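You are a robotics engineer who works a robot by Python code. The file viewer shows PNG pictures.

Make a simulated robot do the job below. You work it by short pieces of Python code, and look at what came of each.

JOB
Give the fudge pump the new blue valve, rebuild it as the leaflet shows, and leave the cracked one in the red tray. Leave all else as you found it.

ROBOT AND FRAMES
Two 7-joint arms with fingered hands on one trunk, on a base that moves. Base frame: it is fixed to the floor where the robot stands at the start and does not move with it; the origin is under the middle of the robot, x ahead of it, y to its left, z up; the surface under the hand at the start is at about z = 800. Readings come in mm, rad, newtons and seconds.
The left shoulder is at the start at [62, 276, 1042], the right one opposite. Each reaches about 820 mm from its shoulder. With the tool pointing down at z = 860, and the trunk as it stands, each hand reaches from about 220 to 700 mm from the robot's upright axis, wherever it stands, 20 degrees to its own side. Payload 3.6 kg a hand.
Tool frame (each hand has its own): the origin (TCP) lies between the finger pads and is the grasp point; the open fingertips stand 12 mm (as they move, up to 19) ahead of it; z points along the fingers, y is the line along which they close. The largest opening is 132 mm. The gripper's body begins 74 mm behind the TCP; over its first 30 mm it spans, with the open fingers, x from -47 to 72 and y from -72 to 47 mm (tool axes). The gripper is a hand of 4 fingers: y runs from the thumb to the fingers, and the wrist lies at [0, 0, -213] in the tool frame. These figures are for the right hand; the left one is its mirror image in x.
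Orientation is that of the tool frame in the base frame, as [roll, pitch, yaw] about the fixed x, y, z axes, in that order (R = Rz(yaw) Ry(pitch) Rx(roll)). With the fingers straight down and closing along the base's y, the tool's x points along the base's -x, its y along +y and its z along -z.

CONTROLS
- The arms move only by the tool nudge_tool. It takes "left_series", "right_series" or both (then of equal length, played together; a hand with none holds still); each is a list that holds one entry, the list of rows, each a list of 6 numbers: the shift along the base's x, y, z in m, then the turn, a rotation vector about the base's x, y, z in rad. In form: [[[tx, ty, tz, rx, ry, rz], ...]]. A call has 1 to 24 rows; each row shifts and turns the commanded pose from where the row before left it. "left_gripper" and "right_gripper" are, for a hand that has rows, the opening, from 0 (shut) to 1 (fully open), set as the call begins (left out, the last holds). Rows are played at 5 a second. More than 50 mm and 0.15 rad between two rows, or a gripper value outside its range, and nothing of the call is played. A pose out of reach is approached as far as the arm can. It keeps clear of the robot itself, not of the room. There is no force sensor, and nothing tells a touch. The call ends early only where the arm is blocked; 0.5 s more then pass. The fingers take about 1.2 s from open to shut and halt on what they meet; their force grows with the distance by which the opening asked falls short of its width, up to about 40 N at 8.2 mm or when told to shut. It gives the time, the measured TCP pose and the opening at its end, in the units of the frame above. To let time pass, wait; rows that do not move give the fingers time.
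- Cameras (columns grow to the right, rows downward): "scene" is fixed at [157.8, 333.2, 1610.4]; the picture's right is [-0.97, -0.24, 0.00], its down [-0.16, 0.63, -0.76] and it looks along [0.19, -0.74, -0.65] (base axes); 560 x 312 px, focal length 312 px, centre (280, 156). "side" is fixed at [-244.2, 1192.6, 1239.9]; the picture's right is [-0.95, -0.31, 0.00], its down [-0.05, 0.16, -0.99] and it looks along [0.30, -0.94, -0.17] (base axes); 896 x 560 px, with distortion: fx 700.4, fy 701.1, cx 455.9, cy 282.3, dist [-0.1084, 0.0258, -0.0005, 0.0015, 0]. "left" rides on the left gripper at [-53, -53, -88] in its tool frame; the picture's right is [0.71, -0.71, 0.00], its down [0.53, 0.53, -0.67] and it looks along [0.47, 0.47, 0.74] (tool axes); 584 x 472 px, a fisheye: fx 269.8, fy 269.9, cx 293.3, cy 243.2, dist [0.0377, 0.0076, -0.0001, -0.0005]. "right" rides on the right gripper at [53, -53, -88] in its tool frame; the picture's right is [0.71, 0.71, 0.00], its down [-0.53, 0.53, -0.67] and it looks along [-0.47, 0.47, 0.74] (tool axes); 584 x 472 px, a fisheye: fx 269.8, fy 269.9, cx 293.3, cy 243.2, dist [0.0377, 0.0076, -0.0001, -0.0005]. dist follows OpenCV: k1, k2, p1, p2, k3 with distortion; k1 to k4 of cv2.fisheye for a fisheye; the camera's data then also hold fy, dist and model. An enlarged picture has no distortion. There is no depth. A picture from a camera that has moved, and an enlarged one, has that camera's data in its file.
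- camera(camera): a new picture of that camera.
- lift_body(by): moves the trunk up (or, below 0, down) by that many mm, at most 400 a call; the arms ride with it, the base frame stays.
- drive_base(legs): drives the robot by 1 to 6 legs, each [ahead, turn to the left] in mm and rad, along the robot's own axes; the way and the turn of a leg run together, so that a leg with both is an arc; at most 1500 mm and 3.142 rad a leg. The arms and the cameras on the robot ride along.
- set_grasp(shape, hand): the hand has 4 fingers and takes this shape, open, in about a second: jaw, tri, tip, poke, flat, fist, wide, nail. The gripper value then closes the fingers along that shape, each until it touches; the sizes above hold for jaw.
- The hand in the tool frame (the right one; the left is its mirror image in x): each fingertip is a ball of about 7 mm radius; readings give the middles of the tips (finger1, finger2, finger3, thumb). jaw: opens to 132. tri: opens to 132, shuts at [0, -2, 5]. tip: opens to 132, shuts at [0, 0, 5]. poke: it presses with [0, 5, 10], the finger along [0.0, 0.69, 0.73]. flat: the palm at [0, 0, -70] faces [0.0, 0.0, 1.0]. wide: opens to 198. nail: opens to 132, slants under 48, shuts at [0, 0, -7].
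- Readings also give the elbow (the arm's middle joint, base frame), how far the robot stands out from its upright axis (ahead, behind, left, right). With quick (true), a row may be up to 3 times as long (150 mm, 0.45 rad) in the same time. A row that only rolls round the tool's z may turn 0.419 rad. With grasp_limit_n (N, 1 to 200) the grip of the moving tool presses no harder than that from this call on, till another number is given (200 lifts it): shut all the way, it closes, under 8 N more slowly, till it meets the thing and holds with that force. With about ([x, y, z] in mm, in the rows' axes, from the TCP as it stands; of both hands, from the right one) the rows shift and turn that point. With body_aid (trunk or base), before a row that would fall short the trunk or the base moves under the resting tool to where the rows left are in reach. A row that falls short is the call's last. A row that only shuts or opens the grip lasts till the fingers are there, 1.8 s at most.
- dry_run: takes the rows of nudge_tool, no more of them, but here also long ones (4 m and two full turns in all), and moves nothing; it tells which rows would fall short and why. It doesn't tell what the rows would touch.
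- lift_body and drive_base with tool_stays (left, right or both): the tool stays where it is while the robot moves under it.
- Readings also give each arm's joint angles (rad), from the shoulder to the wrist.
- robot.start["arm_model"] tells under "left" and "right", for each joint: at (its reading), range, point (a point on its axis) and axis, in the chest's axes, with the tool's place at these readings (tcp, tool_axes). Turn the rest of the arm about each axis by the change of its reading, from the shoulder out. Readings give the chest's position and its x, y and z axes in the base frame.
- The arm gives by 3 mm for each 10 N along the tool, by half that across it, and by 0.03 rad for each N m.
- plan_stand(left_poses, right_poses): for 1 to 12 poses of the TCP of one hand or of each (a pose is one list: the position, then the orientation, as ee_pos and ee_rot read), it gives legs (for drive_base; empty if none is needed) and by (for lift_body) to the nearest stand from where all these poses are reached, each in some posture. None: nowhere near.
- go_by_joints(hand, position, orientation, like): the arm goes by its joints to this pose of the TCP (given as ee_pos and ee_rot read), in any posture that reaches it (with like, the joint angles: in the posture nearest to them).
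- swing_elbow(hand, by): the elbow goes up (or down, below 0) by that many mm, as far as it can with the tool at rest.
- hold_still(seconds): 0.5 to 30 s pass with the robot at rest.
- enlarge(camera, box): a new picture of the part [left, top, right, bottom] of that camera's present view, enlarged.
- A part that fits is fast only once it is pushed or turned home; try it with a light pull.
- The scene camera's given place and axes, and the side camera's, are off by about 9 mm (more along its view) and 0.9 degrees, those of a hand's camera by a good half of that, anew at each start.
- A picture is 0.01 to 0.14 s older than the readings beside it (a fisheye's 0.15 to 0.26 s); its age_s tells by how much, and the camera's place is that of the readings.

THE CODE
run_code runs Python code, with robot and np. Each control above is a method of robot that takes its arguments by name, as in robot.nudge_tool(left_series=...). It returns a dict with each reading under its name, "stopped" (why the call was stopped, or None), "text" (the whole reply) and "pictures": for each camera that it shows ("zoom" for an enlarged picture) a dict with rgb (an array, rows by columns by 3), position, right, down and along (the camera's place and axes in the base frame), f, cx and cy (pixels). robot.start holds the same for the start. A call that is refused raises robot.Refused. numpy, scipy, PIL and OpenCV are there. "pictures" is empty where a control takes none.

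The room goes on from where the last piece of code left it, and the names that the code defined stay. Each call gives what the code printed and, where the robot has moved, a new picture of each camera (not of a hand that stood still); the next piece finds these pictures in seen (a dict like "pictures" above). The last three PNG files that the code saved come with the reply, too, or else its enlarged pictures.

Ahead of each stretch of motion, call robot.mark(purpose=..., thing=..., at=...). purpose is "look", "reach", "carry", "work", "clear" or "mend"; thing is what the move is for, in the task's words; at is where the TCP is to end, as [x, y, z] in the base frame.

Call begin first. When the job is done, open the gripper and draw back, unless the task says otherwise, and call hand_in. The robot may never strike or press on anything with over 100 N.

Request:
begin()

```text
The code runs in /workdir/runs/start0.
time: 0.0
left_ee_pos: [448.5, 59.1, 969.1]
left_ee_rot: [-3.141, -0.001, 3.141]
left_opening: 132.1
left_shape: jaw
left_fingertips: [[-73.1, 0.2, 5.1], [-0.6, 72.7, 4.9], [73.0, -0.3, 4.5], [0.0, -73.2, 4.7]]
left_joint angles: [1.716, 0.593, -0.976, 1.58, -1.436, 1.887, -0.19]
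left_elbow: [367.7, 322.2, 1091.5]
right_ee_pos: [356.7, -327.9, 950.3]
right_ee_rot: [3.142, -0.001, 3.141]
right_opening: 132.0
right_shape: jaw
right_fingertips: [[71.8, 0.0, 4.2], [-0.1, 71.9, 5.0], [-72.4, -0.1, 4.9], [0.4, -73.1, 4.6]]
right_joint angles: [1.251, 1.503, -0.677, 2.196, -1.22, 1.808, 2.634]
right_elbow: [195.8, -555.4, 1089.3]
trunk travel left (down, up): [-300.0, 376.0]
robot x, y, heading: [3.4, -0.6, -0.001]
stands out: [529.0, 250.0, 389.0, 621.0]
chest position: [20.7, 0.1, 1023.1]
chest axes: [[0.9954, 0.0, -0.0963], [0.0, 1.0, 0.0], [0.0963, 0.0, 0.9954]]
at 0 s; pictures: scene, right, left, side
```

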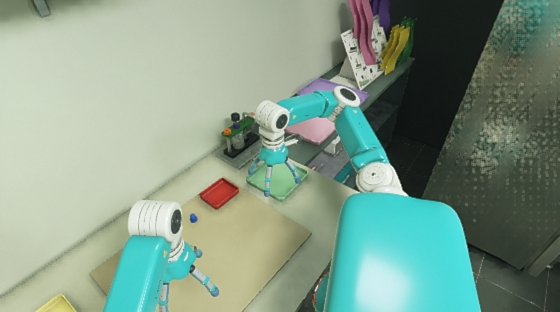

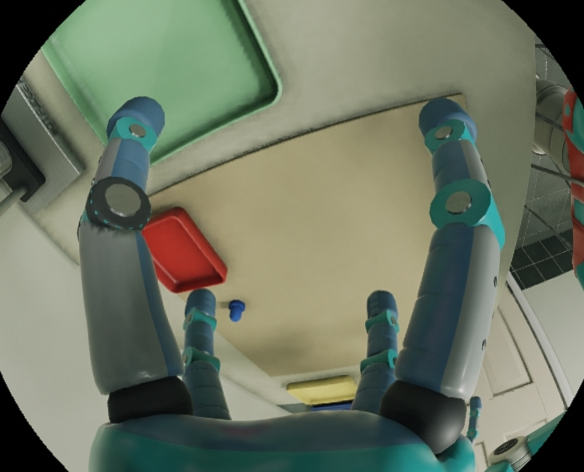

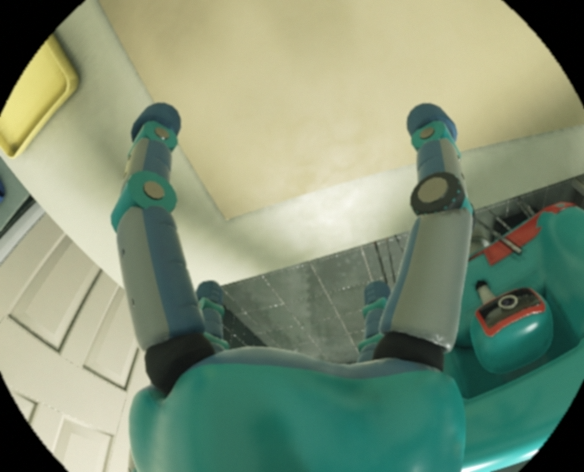

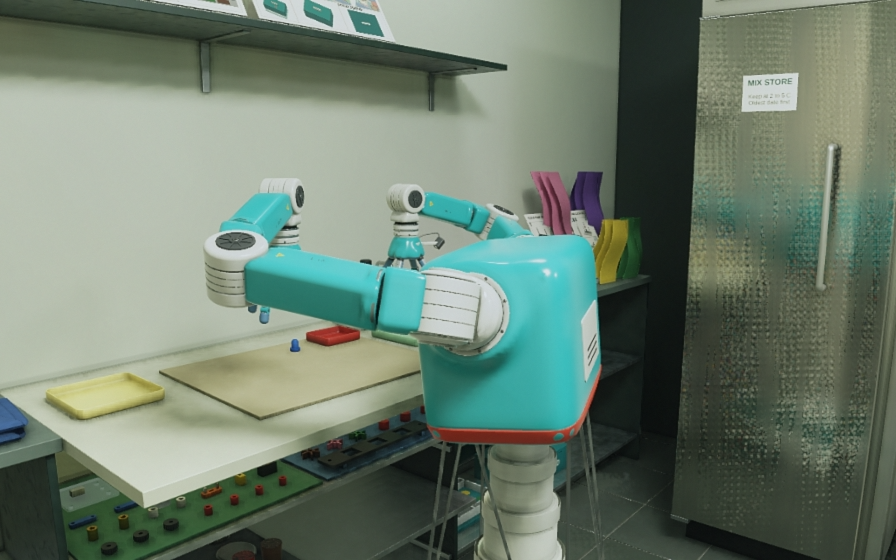

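```python
import json, os
from PIL import Image
print(robot.start.keys())
print(robot.start['arm_model'])
for k,p in robot.start['pictures'].items():
    print(k,{a:(b if a!='rgb' else b.shape) for a,b in p.items()})
r=robot.enlarge(camera='scene',box=[190,90,320,210])
r=robot.enlarge(camera='scene',box=[310,0,430,110])
r=robot.enlarge(camera='side',box=[500,150,660,300])
```

```text
dict_keys(['stopped', 'text', 'time', 'left_ee_pos', 'left_ee_rot', 'left_opening', 'left_shape', 'left_fingertips', 'left_joint angles', 'left_elbow', 'right_ee_pos', 'right_ee_rot', 'right_opening', 'right_shape', 'right_fingertips', 'right_joint angles', 'right_elbow', 'trunk travel left (down, up)', 'robot x, y, heading', 'stands out', 'chest position', 'chest axes', 'pictures', 'arm_model'])
{'left': {'at': [1.71496, 0.59411, -0.97512, 1.57935, -1.43571, 1.88688, -0.19042], 'range': [[-1.15192, 2.96706], [-0.40143, 2.56563], [-2.56563, 2.56563], [0.03491, 2.51327], [-2.86234, 2.86234], [-2.00713, 2.00713], [-3.00197, 3.00197]], 'point': [[18.9, 214.6, 1.4], [38.8, 275.9, 23.4], [127.4, 298.0, 43.8], [338.8, 322.4, 101.0], [380.1, 243.1, 137.6], [409.2, 60.4, 201.8], [414.5, 60.3, 147.0]], 'axis': [[0.0003, -0.9553, -0.2955], [-0.1445, -0.2924, 0.9453], [-0.9469, -0.2364, -0.2179], [0.2807, -0.2778, -0.9187], [-0.1486, 0.9331, -0.3276], [0.9774, 0.1889, 0.0948], [-0.0968, 0.0009, 0.9953]], 'slides': [False, False, False, False, False, False, False], 'tcp': [429.8, 60.2, -10.1], 'tool_axes': [[-0.9953, 0.0003, -0.0968], [0.0004, 1.0, -0.0009], [0.0968, -0.0009, -0.9953]]}, 'right': {'at': [1.25088, 1.50238, -0.67754, 2.19562, -1.21999, 1.80781, 2.63283], 'range': [[-1.15192, 2.96706], [-0.40143, 2.56563], [-2.56563, 2.56563], [0.03491, 2.51327], [-2.86234, 2.86234], [-2.00713, 2.00713],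 [-3.00197, 3.00197]], 'point': [[18.9, -214.5, 1.4], [38.0, -278.5, 14.6], [69.9, -365.1, 30.3], [167.9, -555.9, 80.5], [231.0, -493.1, 118.1], [318.9, -326.8, 172.7], [324.2, -326.8, 118.0]], 'axis': [[-0.0003, -0.9553, 0.2956], [-0.3137, -0.2806, -0.9071], [0.3417, -0.9247, 0.1678], [-0.4936, -0.0246, 0.8694], [0.4488, 0.849, 0.2788], [-0.8692, 0.4872, -0.0845], [0.0964, -0.0005, -0.9953]], 'slides': [False, False, False, False, False, False, False], 'tcp': [339.4, -326.9, -39.2], 'tool_axes': [[-0.9953, 0.0002, -0.0964], [0.0003, 1.0, -0.0005], [0.0964, -0.0005, -0.9953]]}}
scene {'position': array([ 157.8,  333.2, 1610.4]), 'right': array([-0.9698, -0.2438,  0.    ]), 'down': array([-0.1577,  0.6272, -0.7627]), 'along': array([ 0.186 , -0.7397, -0.6467]), 'f': 312.0, 'cx': 280.0, 'cy': 156.0, 'age_s': 0.063, 'rgb': (312, 560, 3)}
right {'position': array([ 303.4, -379.9, 1035.3]), 'right': array([-0.7074,  0.7068,  0.0009]), 'down': array([0.526 , 0.5257, 0.6686]), 'along': array([ 0.4721,  0.4734, -0.7436]), 'f': 269.8, 'cx': 293.3, 'cy': 243.2, 'fy': 269.9, 'dist': array([ 0.0377,  0.0076, -0.0001, -0.0005]), 'model': 'fisheye', 'age_s': 0.221, 'rgb': (472, 584, 3)}
left {'position': array([ 502.6,    8. , 1057.5]), 'right': array([-7.062e-01, -7.080e-01,  3.000e-04]), 'down': array([-0.5262,  0.5252,  0.6688]), 'along': array([-0.4737,  0.4721, -0.7435]), 'f': 269.8, 'cx': 293.3, 'cy': 243.2, 'fy': 269.9, 'dist': array([ 0.0377,  0.0076, -0.0001, -0.0005]), 'model': 'fisheye', 'age_s': 0.212, 'rgb': (472, 584, 3)}
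side {'position': array([-244.2, 1192.6, 1239.9]), 'right': array([-0.9513, -0.3084,  0.    ]), 'down': array([-0.0521,  0.1606, -0.9856]), 'along': array([ 0.304 , -0.9376, -0.1688]), 'f': 700.4, 'cx': 455.9, 'cy': 282.3, 'fy': 701.1, 'dist': array([-0.1084,  0.0258, -0.0005,  0.0015,  0.    ]), 'model': 'radial', 'age_s': 0.068, 'rgb': (560, 896, 3)}
at 0 s; pictures: 002_zoom.png, 003_zoom.png, 004_zoom.png
```

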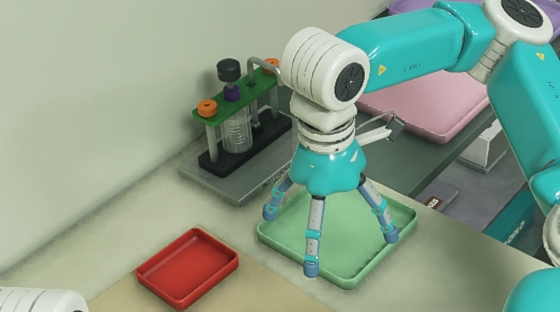

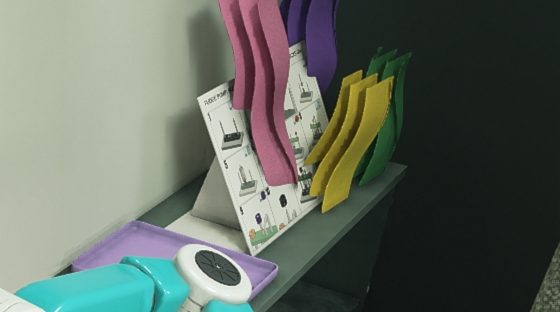

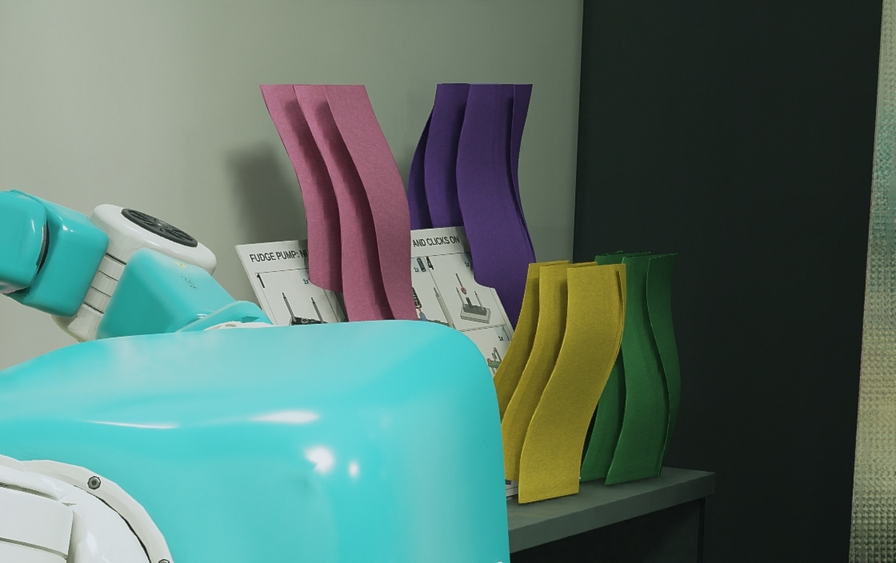

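```python
r=robot.enlarge(camera='scene',box=[205,105,285,175])
print({a:(b if a!='rgb' else b.shape) for a,b in r['pictures']['zoom'].items()})
r=robot.enlarge(camera='scene',box=[330,15,400,95])
r=robot.enlarge(camera='side',box=[180,0,420,80])
```

```text
{'position': array([ 157.8,  333.2, 1610.4]), 'right': array([-0.9698, -0.2438,  0.    ]), 'down': array([-0.1577,  0.6272, -0.7627]), 'along': array([ 0.186 , -0.7397, -0.6467]), 'f': 1390.7, 'cx': 436.0, 'cy': 227.3, 'age_s': 0.063, 'rgb': (312, 560, 3)}
at 0 s; pictures: 005_zoom.png, 006_zoom.png, 007_zoom.png
```

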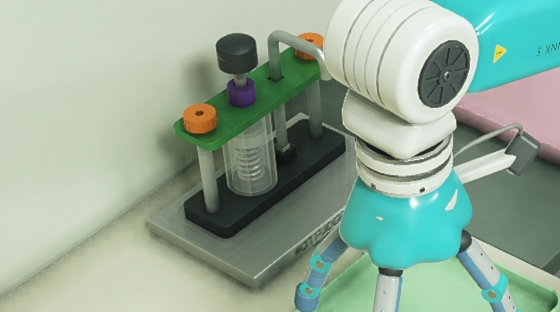

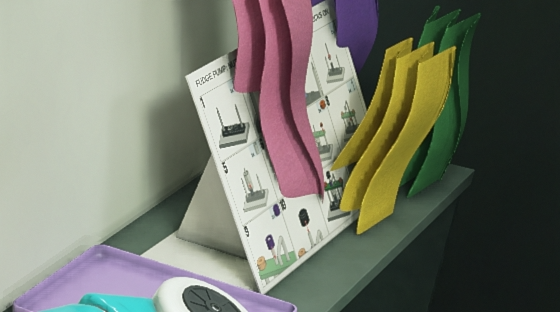

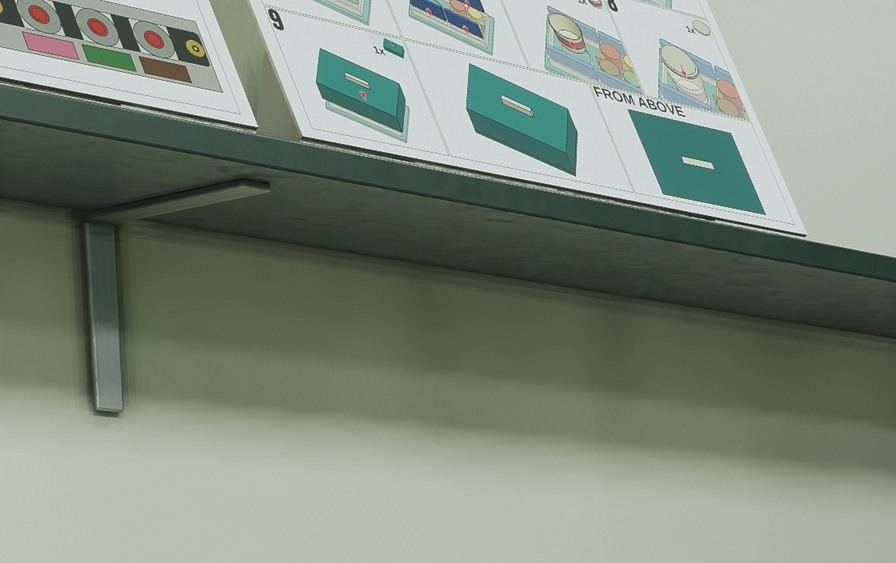

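```python
import cv2
from scipy.spatial.transform import Rotation as Rot
np.set_printoptions(precision=3,suppress=True,linewidth=160)
def ray(p,u,v):
    f=p['f']; fy=p.get('fy',f)
    K=np.array([[f,0,p['cx']],[0,fy,p['cy']],[0,0,1.]])
    pt=np.array([[[u,v]]],float)
    m=p.get('model')
    if m=='fisheye':
        xd=(u-p['cx'])/f; yd=(v-p['cy'])/fy; td=np.hypot(xd,yd); k=p['dist']; t=td
        for _ in range(20):
            g=t*(1+k[0]*t**2+k[1]*t**4+k[2]*t**6+k[3]*t**8)-td
            t-=g/(1+3*k[0]*t**2+5*k[1]*t**4+7*k[2]*t**6+9*k[3]*t**8)
        s=np.sin(t)/max(td,1e-9); c=np.array([xd*s,yd*s,np.cos(t)])
    elif m=='radial':
        x,y=cv2.undistortPoints(pt,K,np.array(p['dist']))[0,0]; c=np.array([x,y,1.])
    else:
        c=np.array([(u-p['cx'])/f,(v-p['cy'])/fy,1.])
    d=c[0]*np.array(p['right'])+c[1]*np.array(p['down'])+c[2]*np.array(p['along'])
    return np.array(p['position'],float),d/np.linalg.norm(d)
def proj(p,X):
    X=np.atleast_2d(np.array(X,float))-p['position']
    c=np.stack([X@p['right'],X@p['down'],X@p['along']],1)
    f=p['f']; fy=p.get('fy',f); m=p.get('model')
    if m=='fisheye':
        r=np.hypot(c[:,0],c[:,1]); t=np.arctan2(r,c[:,2]); k=p['dist']
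        td=t*(1+k[0]*t**2+k[1]*t**4+k[2]*t**6+k[3]*t**8)
        x=c[:,0]/np.maximum(r,1e-9)*td; y=c[:,1]/np.maximum(r,1e-9)*td
    else:
        x=c[:,0]/c[:,2]; y=c[:,1]/c[:,2]
        if m=='radial':
            k1,k2,p1,p2,k3=p['dist']; r2=x*x+y*y; g=1+k1*r2+k2*r2**2+k3*r2**3
            x,y=x*g+2*p1*x*y+p2*(r2+2*x*x), y*g+p1*(r2+2*y*y)+2*p2*x*y
    o=np.stack([x*f+p['cx'],y*fy+p['cy']],1)
    return o[0] if len(o)==1 else o
def onz(p,u,v,z):
    o,d=ray(p,u,v); return o+d*(z-o[2])/d[2]
def tri(*obs):
    A=np.zeros((3,3)); b=np.zeros(3); rs=[]
    for p,u,v in obs:
        o,d=ray(p,u,v); M=np.eye(3)-np.outer(d,d); A+=M; b+=M@o; rs.append((o,M))
    X=np.linalg.solve(A,b)
    return X,np.array([np.linalg.norm(M@(X-o)) for o,M in rs])
S0=robot.start['pictures']
sc,sd,rc=S0['scene'],S0['side'],S0['right']
print('valve',tri((sc,193.5,218),(sd,295,346),(rc,236,310)))
for n,uv in dict(red1=(199,196),red2=(223,178),red3=(239,189),red4=(217,209),g1=(246,180),g2=(282,200),g3=(308,173),
   pb1=(213,154),pb2=(238,169),mat1=(311,233),mat2=(90,273),edge1=(330,262),edge2=(300,305),wall1=(0,297),wall2=(210,153),corner=(360,193)).items():
    print(n,onz(sc,*uv,800))
for n,uv in dict(c1=(143,492),c2=(430,400),m1=(159,371),m2=(260,417),y1=(47,400),y2=(165,398)).items():
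    print(n,onz(sd,*uv,800))
# leaflet corners
print('leaf TL',tri((sc,341,34),(sd,523,215.5)))
print('shelf corner',tri((sc,414,58),(sd,651,275.5)))
print('yellow bottom',tri((sc,384.5,75),(sd,599,284)))
print('pink top',tri((sc,348,0),(sd,531,172)))
print('leaf BL',onz(sc,359,89,800))
```

```text
valve (array([ 593.513, -206.779,  815.275]), array([14.577, 13.729,  1.437]))
red1 [ 612.328 -315.566  800.   ]
red2 [ 565.1   -419.879  800.   ]
red3 [ 488.437 -381.331  800.   ]
red4 [ 528.45  -276.408  800.   ]
g1 [ 478.978 -430.689  800.   ]
g2 [ 327.07 -368.2   800.  ]
g3 [ 264.212 -523.295  800.   ]
pb1 [ 656.897 -539.772  800.   ]
pb2 [ 528.05  -479.909  800.   ]
mat1 [ 207.032 -258.037  800.   ]
mat2 [781.163  23.857 800.   ]
edge1 [ 137.228 -172.892  800.   ]
edge2 [196.696 -32.184 800.   ]
wall1 [963.036 139.09  800.   ]
wall2 [ 671.266 -542.687  800.   ]
corner [  68.346 -466.959  800.   ]
c1 [431.542 500.523 800.   ]
c2 [190.066  11.47  800.   ]
m1 [809.448  30.902 800.   ]
m2 [443.109 194.314 800.   ]
y1 [882.332 263.657 800.   ]
y2 [673.822 170.533 800.   ]
leaf TL (array([  267.232, -1219.642,  1070.607]), array([26.455, 26.455]))
shelf corner (array([ -162.498, -1631.067,   821.597]), array([29.372, 29.372]))
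yellow bottom (array([   10.881, -1360.13 ,   819.98 ]), array([27.733, 27.733]))
pink top (array([  251.013, -1241.308,  1219.769]), array([21.154, 21.154]))
leaf BL [  114.683 -1237.74    800.   ]
at 0 s; pictures: none, as the robot has not moved
```

```python
r=robot.enlarge(camera='scene',box=[335,40,395,92])
r=robot.enlarge(camera='scene',box=[270,60,560,312])
r=robot.enlarge(camera='side',box=[400,240,896,560])
```

```text
at 0 s; pictures: 008_zoom.png, 009_zoom.png, 010_zoom.png
```

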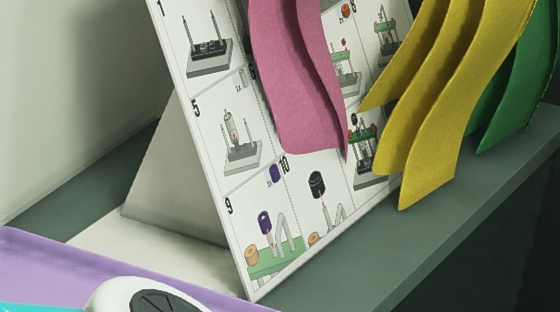

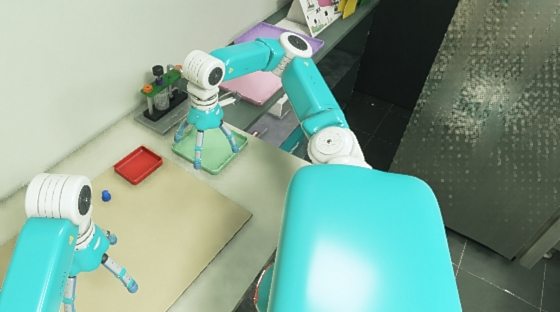

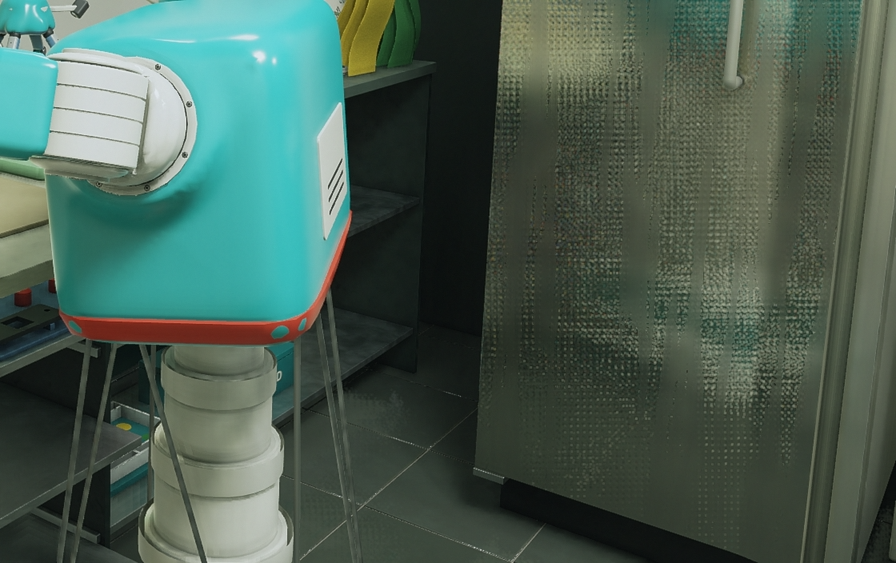

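```python
r=robot.enlarge(camera='right',box=[190,260,290,340])
r=robot.enlarge(camera='right',box=[0,60,160,260])
r=robot.enlarge(camera='side',box=[260,300,420,400])
```

```text
at 0 s; pictures: 011_zoom.png, 012_zoom.png, 013_zoom.png
```

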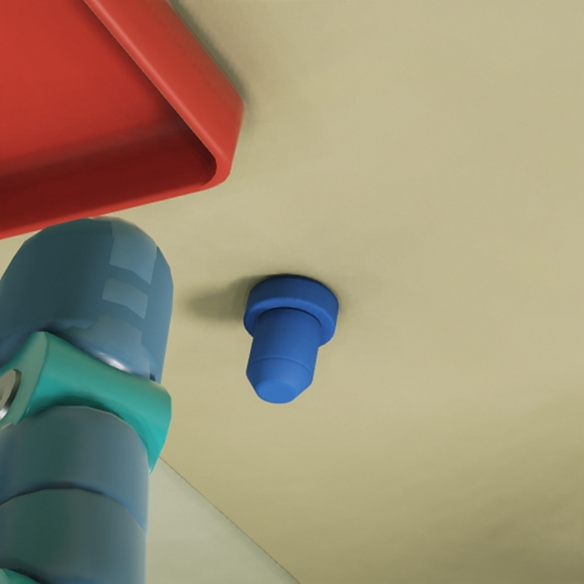

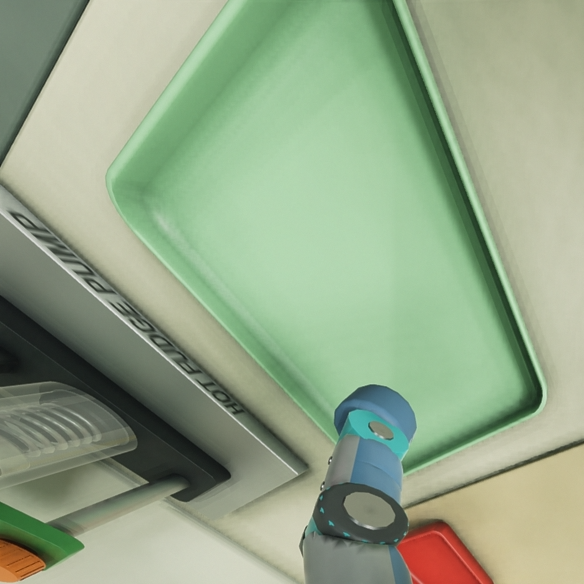

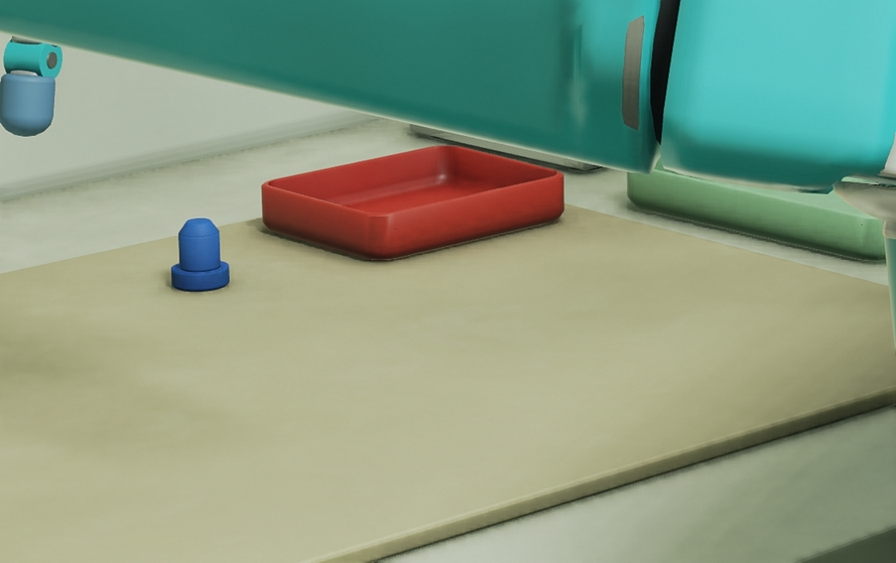

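```python
def topdown(p,x0,x1,y0,y1,z,s=2.0,grid=100,R=None):
    xs=np.arange(x1,x0,-s); ys=np.arange(y1,y0,-s)
    YY,XX=np.meshgrid(ys,xs)
    P=np.stack([XX.ravel(),YY.ravel(),np.full(XX.size,z)],1)
    if R is not None: P=P@R.T
    uv=proj(p,P)
    c=(P-p['position'])@p['along']/np.linalg.norm(P-p['position'],axis=1)
    uv[c<(0.3 if p.get('model')!='fisheye' else 0.2)]=-10
    im=cv2.remap(p['rgb'],uv[:,0].reshape(XX.shape).astype(np.float32),uv[:,1].reshape(XX.shape).astype(np.float32),cv2.INTER_LINEAR)
    im=im.copy()
    if grid:
        for x in np.arange(np.ceil(x0/grid)*grid,x1,grid):
            r=int((x1-x)/s); ov=im.copy(); cv2.line(ov,(0,r),(im.shape[1],r),(255,255,0),1); im=cv2.addWeighted(ov,.35,im,.65,0); cv2.putText(im,str(int(x)),(2,r-2),0,0.4,(255,0,0),1)
        for y in np.arange(np.ceil(y0/grid)*grid,y1,grid):
            c=int((y1-y)/s); ov=im.copy(); cv2.line(ov,(c,0),(c,im.shape[0]),(255,255,0),1); im=cv2.addWeighted(ov,.35,im,.65,0); cv2.putText(im,str(int(y)),(c+2,12),0,0.4,(255,0,0),1)
    return im
Image.fromarray(topdown(sc,-400,1000,-1800,400,800,2.2)).save('td_scene.png')
Image.fromarray(topdown(rc,-100,1000,-900,600,800,1.5)).save('td_right.png')
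Image.fromarray(topdown(S0['left'],-100,1000,-600,900,800,1.5)).save('td_left.png')
```

```text
at 0 s; pictures: td_scene.png, td_right.png, td_left.png
```

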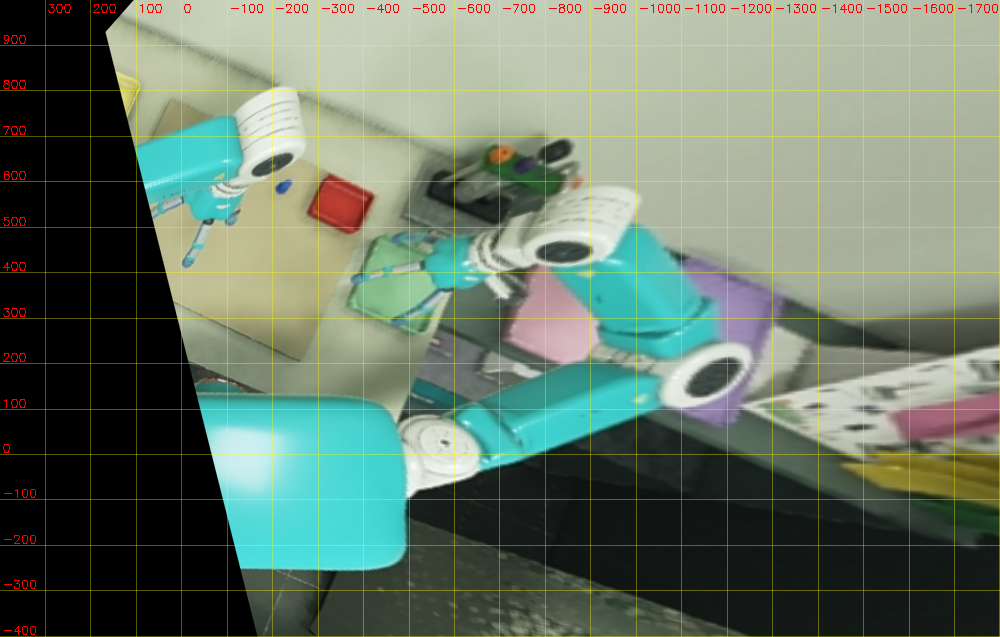

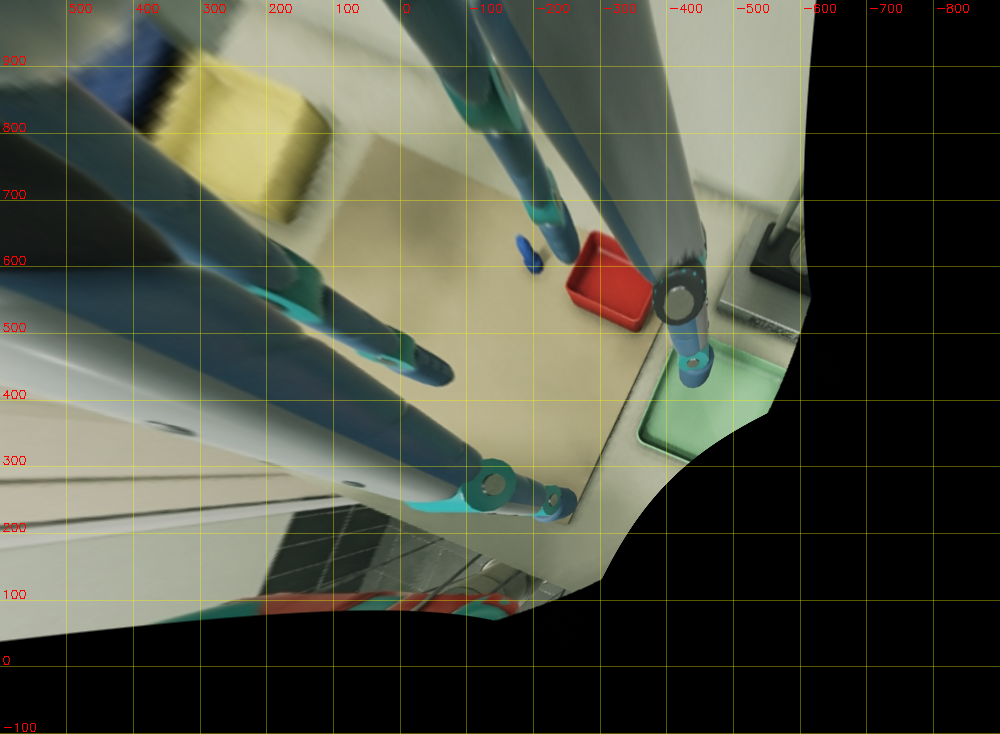

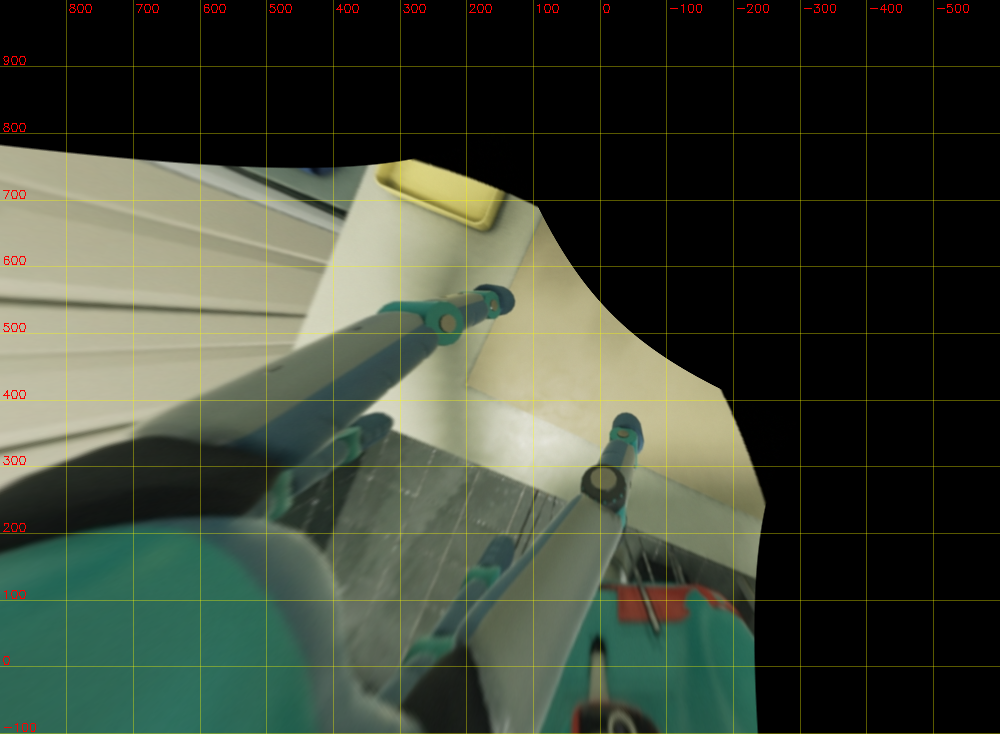

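```python
TH=np.radians(-24.3)
RT=Rot.from_euler('z',TH).as_matrix()   # table frame -> base
def T(X): return RT.T@np.array(X,float)
def B(X): return RT@np.array(X,float)
for n,uv in dict(fr_bl=(673,516),fr_kick1=(689,535),fr_kick2=(780,560),shelf_foot=(640,450),wallfloor=(672,436)).items():
    print(n,[T(onz(sd,*uv,z)) for z in (0,60)])
for n,uv in dict(fr_a=(470,243),fr_b=(517,267),fr_c=(526,268),fr_d=(560,236),wf=(400,134),wf2=(440,147)).items():
    print(n,[T(onz(sc,*uv,z)) for z in (0,60)])
print('scene cam',T(sc['position']),'side',T(sd['position']))
# fridge left vertical edge
for p,uvs in ((sc,[(503,0),(425,195)]),(sd,[(701,17),(673,516)])):
    for uv in uvs:
        o,d=ray(p,*uv); print(T(o),T(d),np.degrees(np.arctan2(T(d)[1],T(d)[0])))
Image.fromarray(topdown(sc,-900,1000,-1900,400,0,2.4,R=RT)).save('td_scene0.png')
Image.fromarray(topdown(sc,-300,1000,-1900,400,790,2.4,R=RT)).save('td_scene800.png')
Image.fromarray(topdown(sd,-900,1000,-1900,400,0,2.4,R=RT)).save('td_side0.png')
```

```text
fr_bl [array([  244.669, -1223.84 ,     0.   ]), array([  198.31 , -1116.882,    60.   ])]
fr_kick1 [array([  143.416, -1135.114,     0.   ]), array([  101.957, -1032.45 ,    60.   ])]
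fr_kick2 [array([ -151.607, -1172.61 ,     0.   ]), array([ -178.789, -1068.131,    60.   ])]
shelf_foot [array([  619.826, -1683.9  ,     0.   ]), array([  555.312, -1554.679,    60.   ])]
wallfloor [array([  583.617, -1926.938,     0.   ]), array([  520.856, -1785.957,    60.   ])]
fr_a [array([ -209.348, -1195.486,     0.   ]), array([ -201.298, -1137.211,    60.   ])]
fr_b [array([ -456.814, -1191.327,     0.   ]), array([ -439.545, -1133.207,    60.   ])]
fr_c [array([ -497.38 , -1215.697,     0.   ]), array([ -478.599, -1156.668,    60.   ])]
fr_d [array([ -628.656, -1591.662,     0.   ]), array([ -604.984, -1518.626,    60.   ])]
wf [array([  552.32 , -2000.624,     0.   ]), array([  531.992, -1912.351,    60.   ])]
wf2 [array([  222.441, -2031.003,     0.   ]), array([  214.403, -1941.598,    60.   ])]
scene cam [   6.703  368.617 1610.4  ] side [-713.337  986.448 1239.9  ]
[   6.703  368.617 1610.4  ] [ 0.087 -0.976 -0.2  ] -84.93448602478993
[   6.703  368.617 1610.4  ] [ 0.054 -0.742 -0.669] -85.86232685858725
[-713.337  986.448 1239.9  ] [ 0.39  -0.901  0.189] -66.59903505630288
[-713.337  986.448 1239.9  ] [ 0.354 -0.816 -0.458] -66.566632489162
at 0 s; pictures: td_scene0.png, td_scene800.png, td_side0.png
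```

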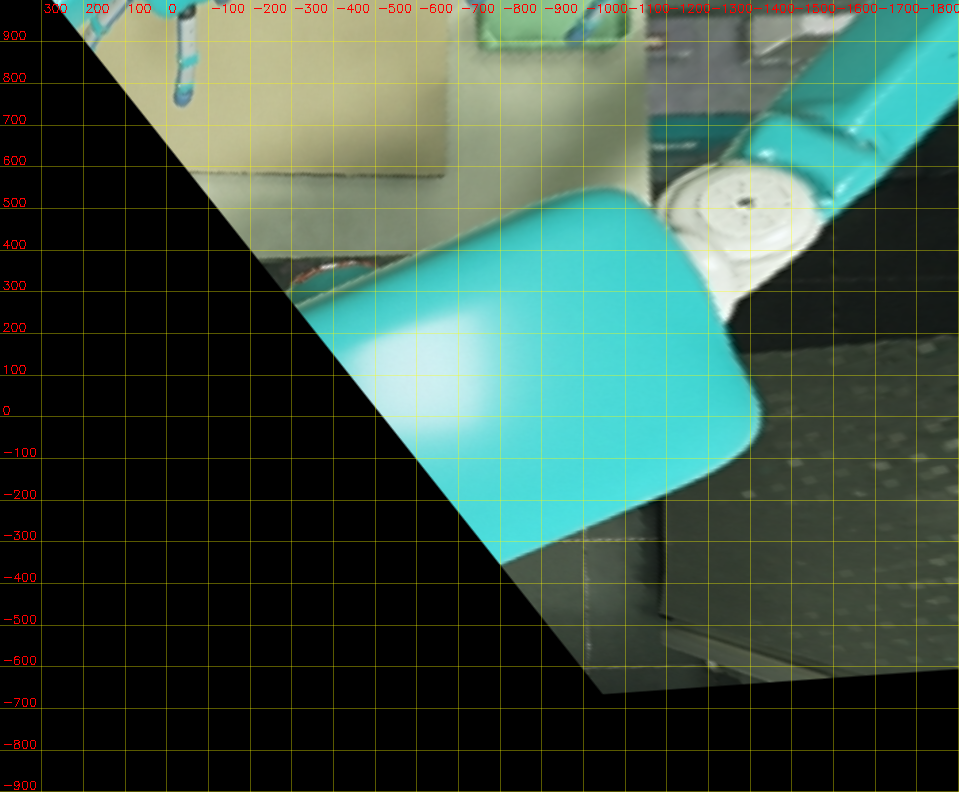

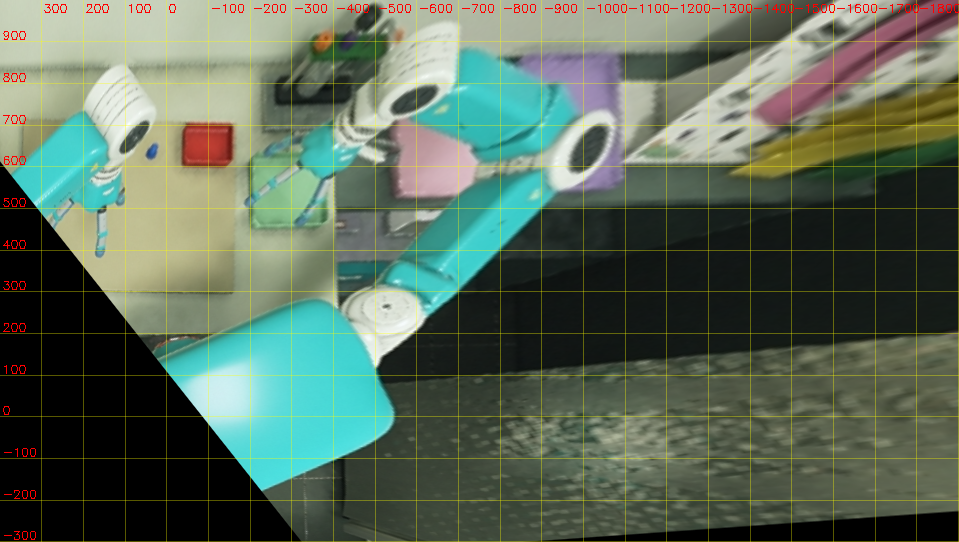

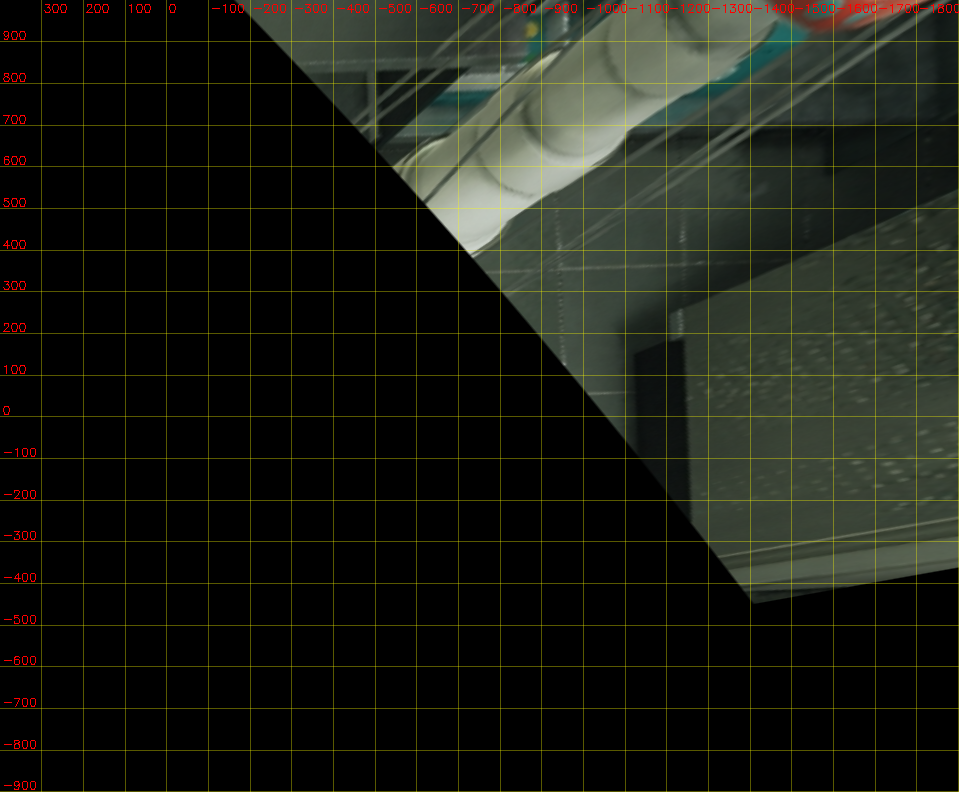

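```python
def pose(u,v,z,yaw=0):
    return list(map(float,B([u,v,z])))+[np.pi,0,float(np.pi+TH+yaw)]
def legs_end(legs,x=3.4,y=-0.6,h=-0.001):
    for a,t in legs:
        if abs(t)<1e-6: x+=a*np.cos(h); y+=a*np.sin(h)
        else:
            x+=a/t*(np.sin(h+t)-np.sin(h)); y+=-a/t*(np.cos(h+t)-np.cos(h))
        h+=t
    return T([x,y,0])[:2],np.degrees(h-TH)
P=[pose(753,-240,1020),pose(753,-370,1020),pose(753,-290,840),pose(753,-290,1120),pose(637,45,830),pose(650,-100,830),pose(500,-280,830)]
for kw in (dict(left_poses=P),dict(right_poses=P),dict(left_poses=P[:4]),dict(right_poses=P[:4]),dict(left_poses=P[:4],right_poses=P[:4])):
    try:
        r=robot.plan_stand(**kw); print(list(kw),r['text'])
        if r.get('legs') is not None: print('   ->',legs_end(r['legs']))
    except Exception as e: print('ERR',e)
r=robot.enlarge(camera='side',box=[380,380,660,560])
r=robot.enlarge(camera='left',box=[400,150,584,400])
r=robot.enlarge(camera='scene',box=[280,240,380,312])
```

```text
['left_poses'] legs: [[0.0, -1.571], [225.0, 0.0]]
by: 100.0
   -> (array([  95.69 , -204.325]), np.float64(-65.7689653945654))
['right_poses'] legs: [[0.0, -1.571], [150.0, 0.0], [0.0, 2.094]]
by: 200.0
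   -> (array([  64.908, -135.932]), np.float64(54.20839690582898))
['left_poses'] legs: [[0.0, -1.571], [225.0, 0.0]]
by: 100.0
   -> (array([  95.69 , -204.325]), np.float64(-65.7689653945654))
['right_poses'] legs: [[0.0, -1.571], [150.0, 0.0], [0.0, 2.094]]
by: 100.0
   -> (array([  64.908, -135.932]), np.float64(54.20839690582898))
['left_poses', 'right_poses'] legs: None
by: None
at 0 s; pictures: scene, side, 019_zoom.png, 020_zoom.png, 021_zoom.png
```

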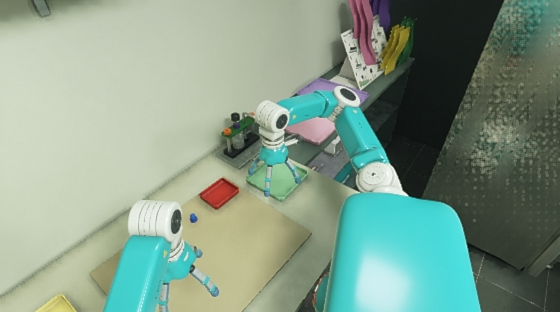

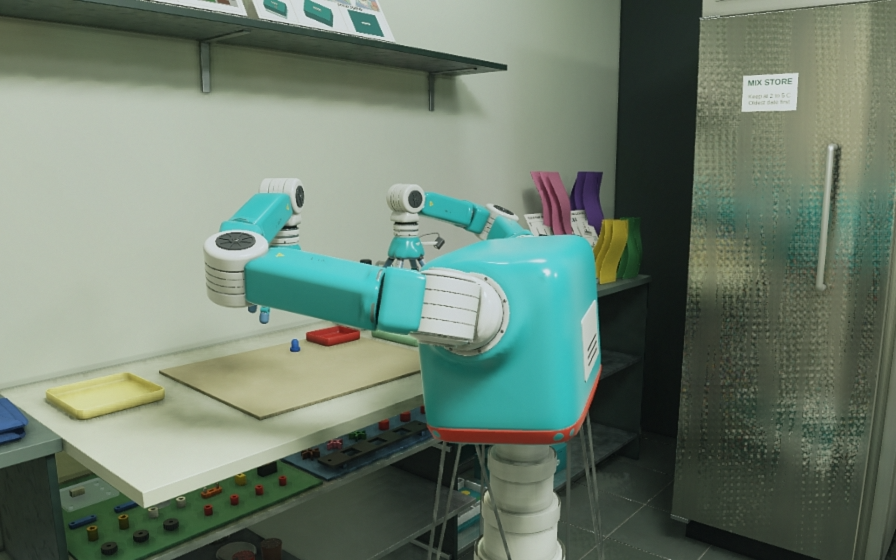

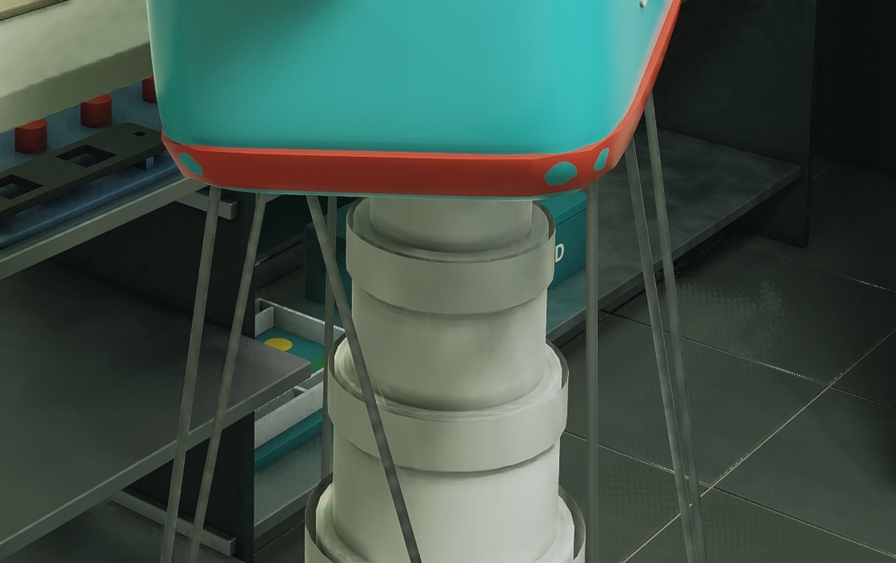

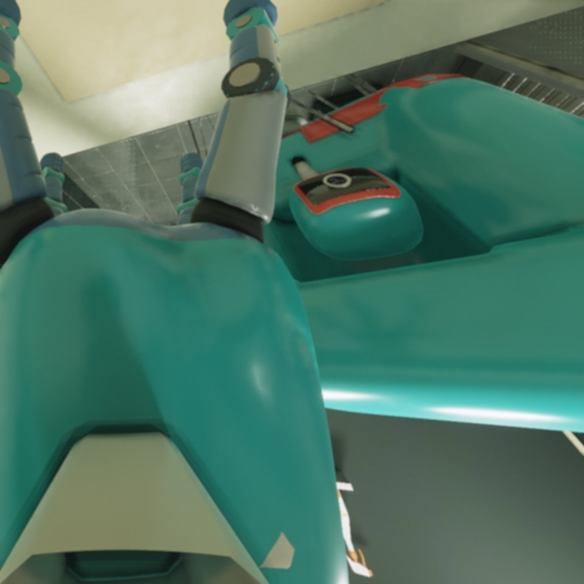

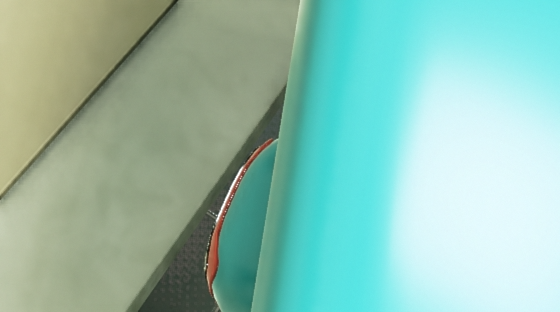

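```python
from scipy.optimize import least_squares
AM=robot.start['arm_model']
def fk(h,q):
    m=AM[h]; R=np.eye(3); t=np.zeros(3); pts=[]
    for i in range(7):
        a=np.array(m['axis'][i]); a=a/np.linalg.norm(a); p=np.array(m['point'][i])
        pts.append(R@p+t)
        Ri=Rot.from_rotvec(a*(q[i]-m['at'][i])).as_matrix()
        t=R@(p-Ri@p)+t; R=R@Ri
    return R@np.array(m['tcp'])+t, R@np.array(m['tool_axes']).T, np.array(pts)
st=robot.start
def chest(s): return np.array(s['chest position']),np.array(s['chest axes']).T
cp,cR=chest(st)
for h in ('left','right'):
    p,R,pts=fk(h,st[h+'_joint angles']); print(cp+cR@p,st[h+'_ee_pos'],cp+cR@pts[3],st[h+'_elbow'],Rot.from_matrix(cR@R).as_euler('xyz'))
def chest_at(u,v,hd,lift):
    Rz=Rot.from_euler('z',np.radians(hd)).as_matrix()
    return np.array([u,v,0])+Rz@np.array([17.3,0.7,1023.1+lift]), Rz@cR
def ik(h,P,R,C,q0,w=0.0,elbow=None,we=0.02):
    cp_,cR_=C; lo,hi=np.array(AM[h]['range']).T
    def f(q):
        p,Rr,pts=fk(h,q)
        e=[cp_+cR_@p-P, 300*Rot.from_matrix(cR_@Rr@R.T).as_rotvec(), (0.5+w)*(q-q0)]
        if elbow is not None: e.append(we*(cp_+cR_@pts[3]-elbow))
        return np.concatenate(e)
    s=least_squares(f,np.clip(q0,lo+0.03,hi-0.03),bounds=(lo+0.02,hi-0.02))
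    p,Rr,pts=fk(h,s.x)
    return s.x,np.linalg.norm(s.fun[:6]),pts@cR_.T+cp_
def onplane(p,u,v,axis,val):
    o,d=ray(p,u,v); o=T(o); d=T(d); return o+d*(val-o[axis])/d[axis]
print('handle',onplane(sd,832,146,1,-1040),onplane(sd,820,290,1,-1040))
print('upper shelf',onplane(sd,432,110,0,837),onplane(sd,432,74,0,837),onplane(sd,205,93,0,837),onplane(sd,205,42,0,837))
print('upper shelf corner',[onplane(sd,506,67,0,u) for u in (550,600,650)])
print('chest bottom',onplane(sd,432,432,1,120),onplane(sd,560,440,1,110))
print('lower shelves',[onplane(sd,300,479,1,v) for v in (-200,-390)],[onplane(sd,477,497,1,v) for v in (-350,-400)])
print('knob top',[onplane(sc,235,114,0,u) for u in (740,755,770)])
print('leaf',[onplane(sc,341,34,0,u) for u in (700,730,760)],[onplane(sd,523,215.5,0,u) for u in (700,730,760)])
r=robot.dry_run(right_series=[[[0.05,0.15,0.05,0,-0.7,0]]]); print(r['text'])
```

```text
[447.225  59.874 971.647] [448.5, 59.1, 969.1] [ 367.702  322.067 1091.211] [367.7, 322.2, 1091.5] [3.141 0.001 3.14 ]
[ 354.713 -326.933  951.599] [356.7, -327.9, 950.3] [ 195.419 -555.855 1087.184] [195.8, -555.4, 1089.3] [-3.141  0.001  3.14 ]
handle [ -218.658 -1040.     1292.227] [ -216.719 -1040.      904.235]
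upper shelf [ 837.    -608.646 1402.133] [ 837.    -609.107 1511.921] [ 837.     156.11  1405.801] [ 837.     151.475 1523.233]
upper shelf corner [array([ 550.   , -613.756, 1508.211]), array([ 600.   , -677.089, 1518.83 ]), array([ 650.   , -740.421, 1529.449])]
chest bottom [133.316 120.    754.82 ] [-137.914  110.     811.128]
lower shelves [array([1034.131, -200.   ,  255.366]), array([1313.974, -390.   ,   97.7  ])] [array([ 424.255, -350.   ,  349.368]), array([ 466.816, -400.   ,  316.051])]
knob top [array([ 740.   , -290.56 ,  988.059]), array([ 755.   , -304.044,  975.329]), array([ 770.   , -317.528,  962.598])]
leaf [array([ 700.   , -962.178, 1104.823]), array([  730.   , -1019.763,  1082.946]), array([  760.   , -1077.349,  1061.069])] [array([ 700.   , -903.186, 1064.617]), array([ 730.   , -943.297, 1060.897]), array([ 760.   , -983.407, 1057.176])]
right hand would fall short: row 1 (row 1: joint 1, 7 at its end (1 is at the shoulder); short by 42.0 mm and 0.175 rad; another posture of the arm reaches the last pose; with body_aid the robot looks for a place from which the rows are in reach)
right fingertips at the last pose, as now bent (base frame): [[353.0, -177.0, 950.0], [408.0, -105.0, 997.0], [463.0, -177.0, 1043.0], [408.0, -250.0, 997.0]]
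at 0 s; pictures: scene, side
```

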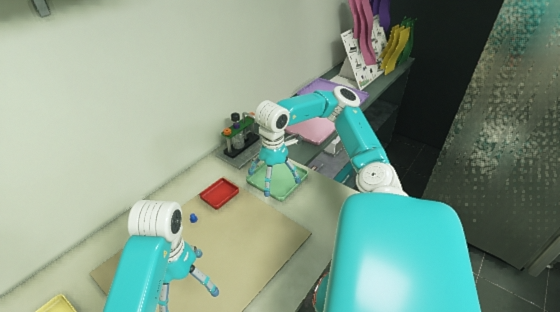

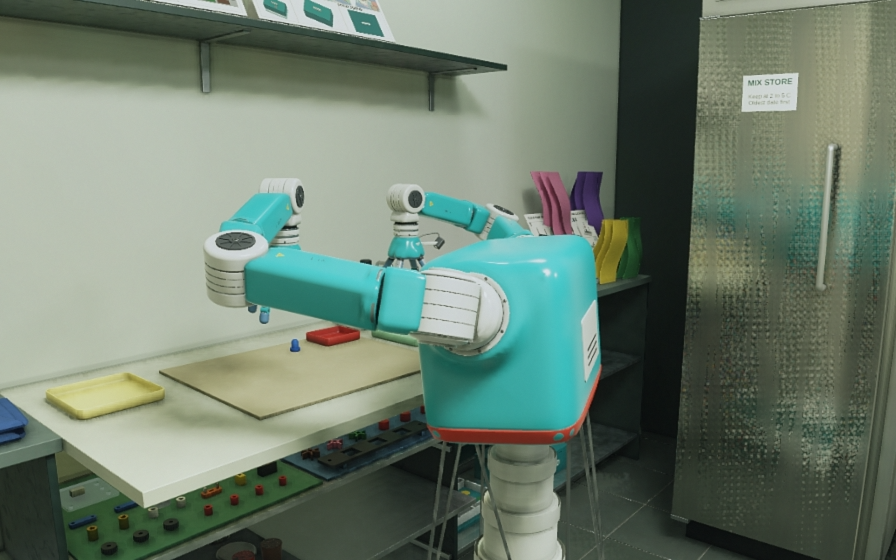

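```python
Z={}
def zoom(cam,box,name=None):
    r=robot.enlarge(camera=cam,box=[int(round(b)) for b in box]); p=r['pictures']['zoom']
    if name: Z[name]=p
    return p
def tips(s,h):
    R=Rot.from_euler('xyz',s[h+'_ee_rot']).as_matrix()
    return np.array(s[h+'_fingertips'])@R.T+np.array(s[h+'_ee_pos'])
def draw(p,pts,name,col=(255,0,0),sc_=1):
    im=cv2.resize(p['rgb'],None,fx=sc_,fy=sc_,interpolation=cv2.INTER_CUBIC).copy()
    for i,uv in enumerate(np.atleast_2d(proj(p,pts))):
        if np.all(np.abs(uv)<5000):
            c=tuple(int(round((x+0.5)*sc_-0.5)) for x in uv); cv2.drawMarker(im,c,col,cv2.MARKER_CROSS,9,1); cv2.putText(im,str(i),(c[0]+5,c[1]-4),0,0.4,col,1)
    Image.fromarray(im).save(name)
TP=np.vstack([tips(st,'left'),tips(st,'right')])
draw(zoom('scene',[235,150,325,245],'a'),TP,'a.png',sc_=2)
draw(zoom('scene',[80,205,240,312],'b'),TP,'b.png',sc_=2)
draw(zoom('side',[150,280,370,425],'c'),TP,'c.png')
```

```text
at 0 s; pictures: a.png, b.png, c.png
```

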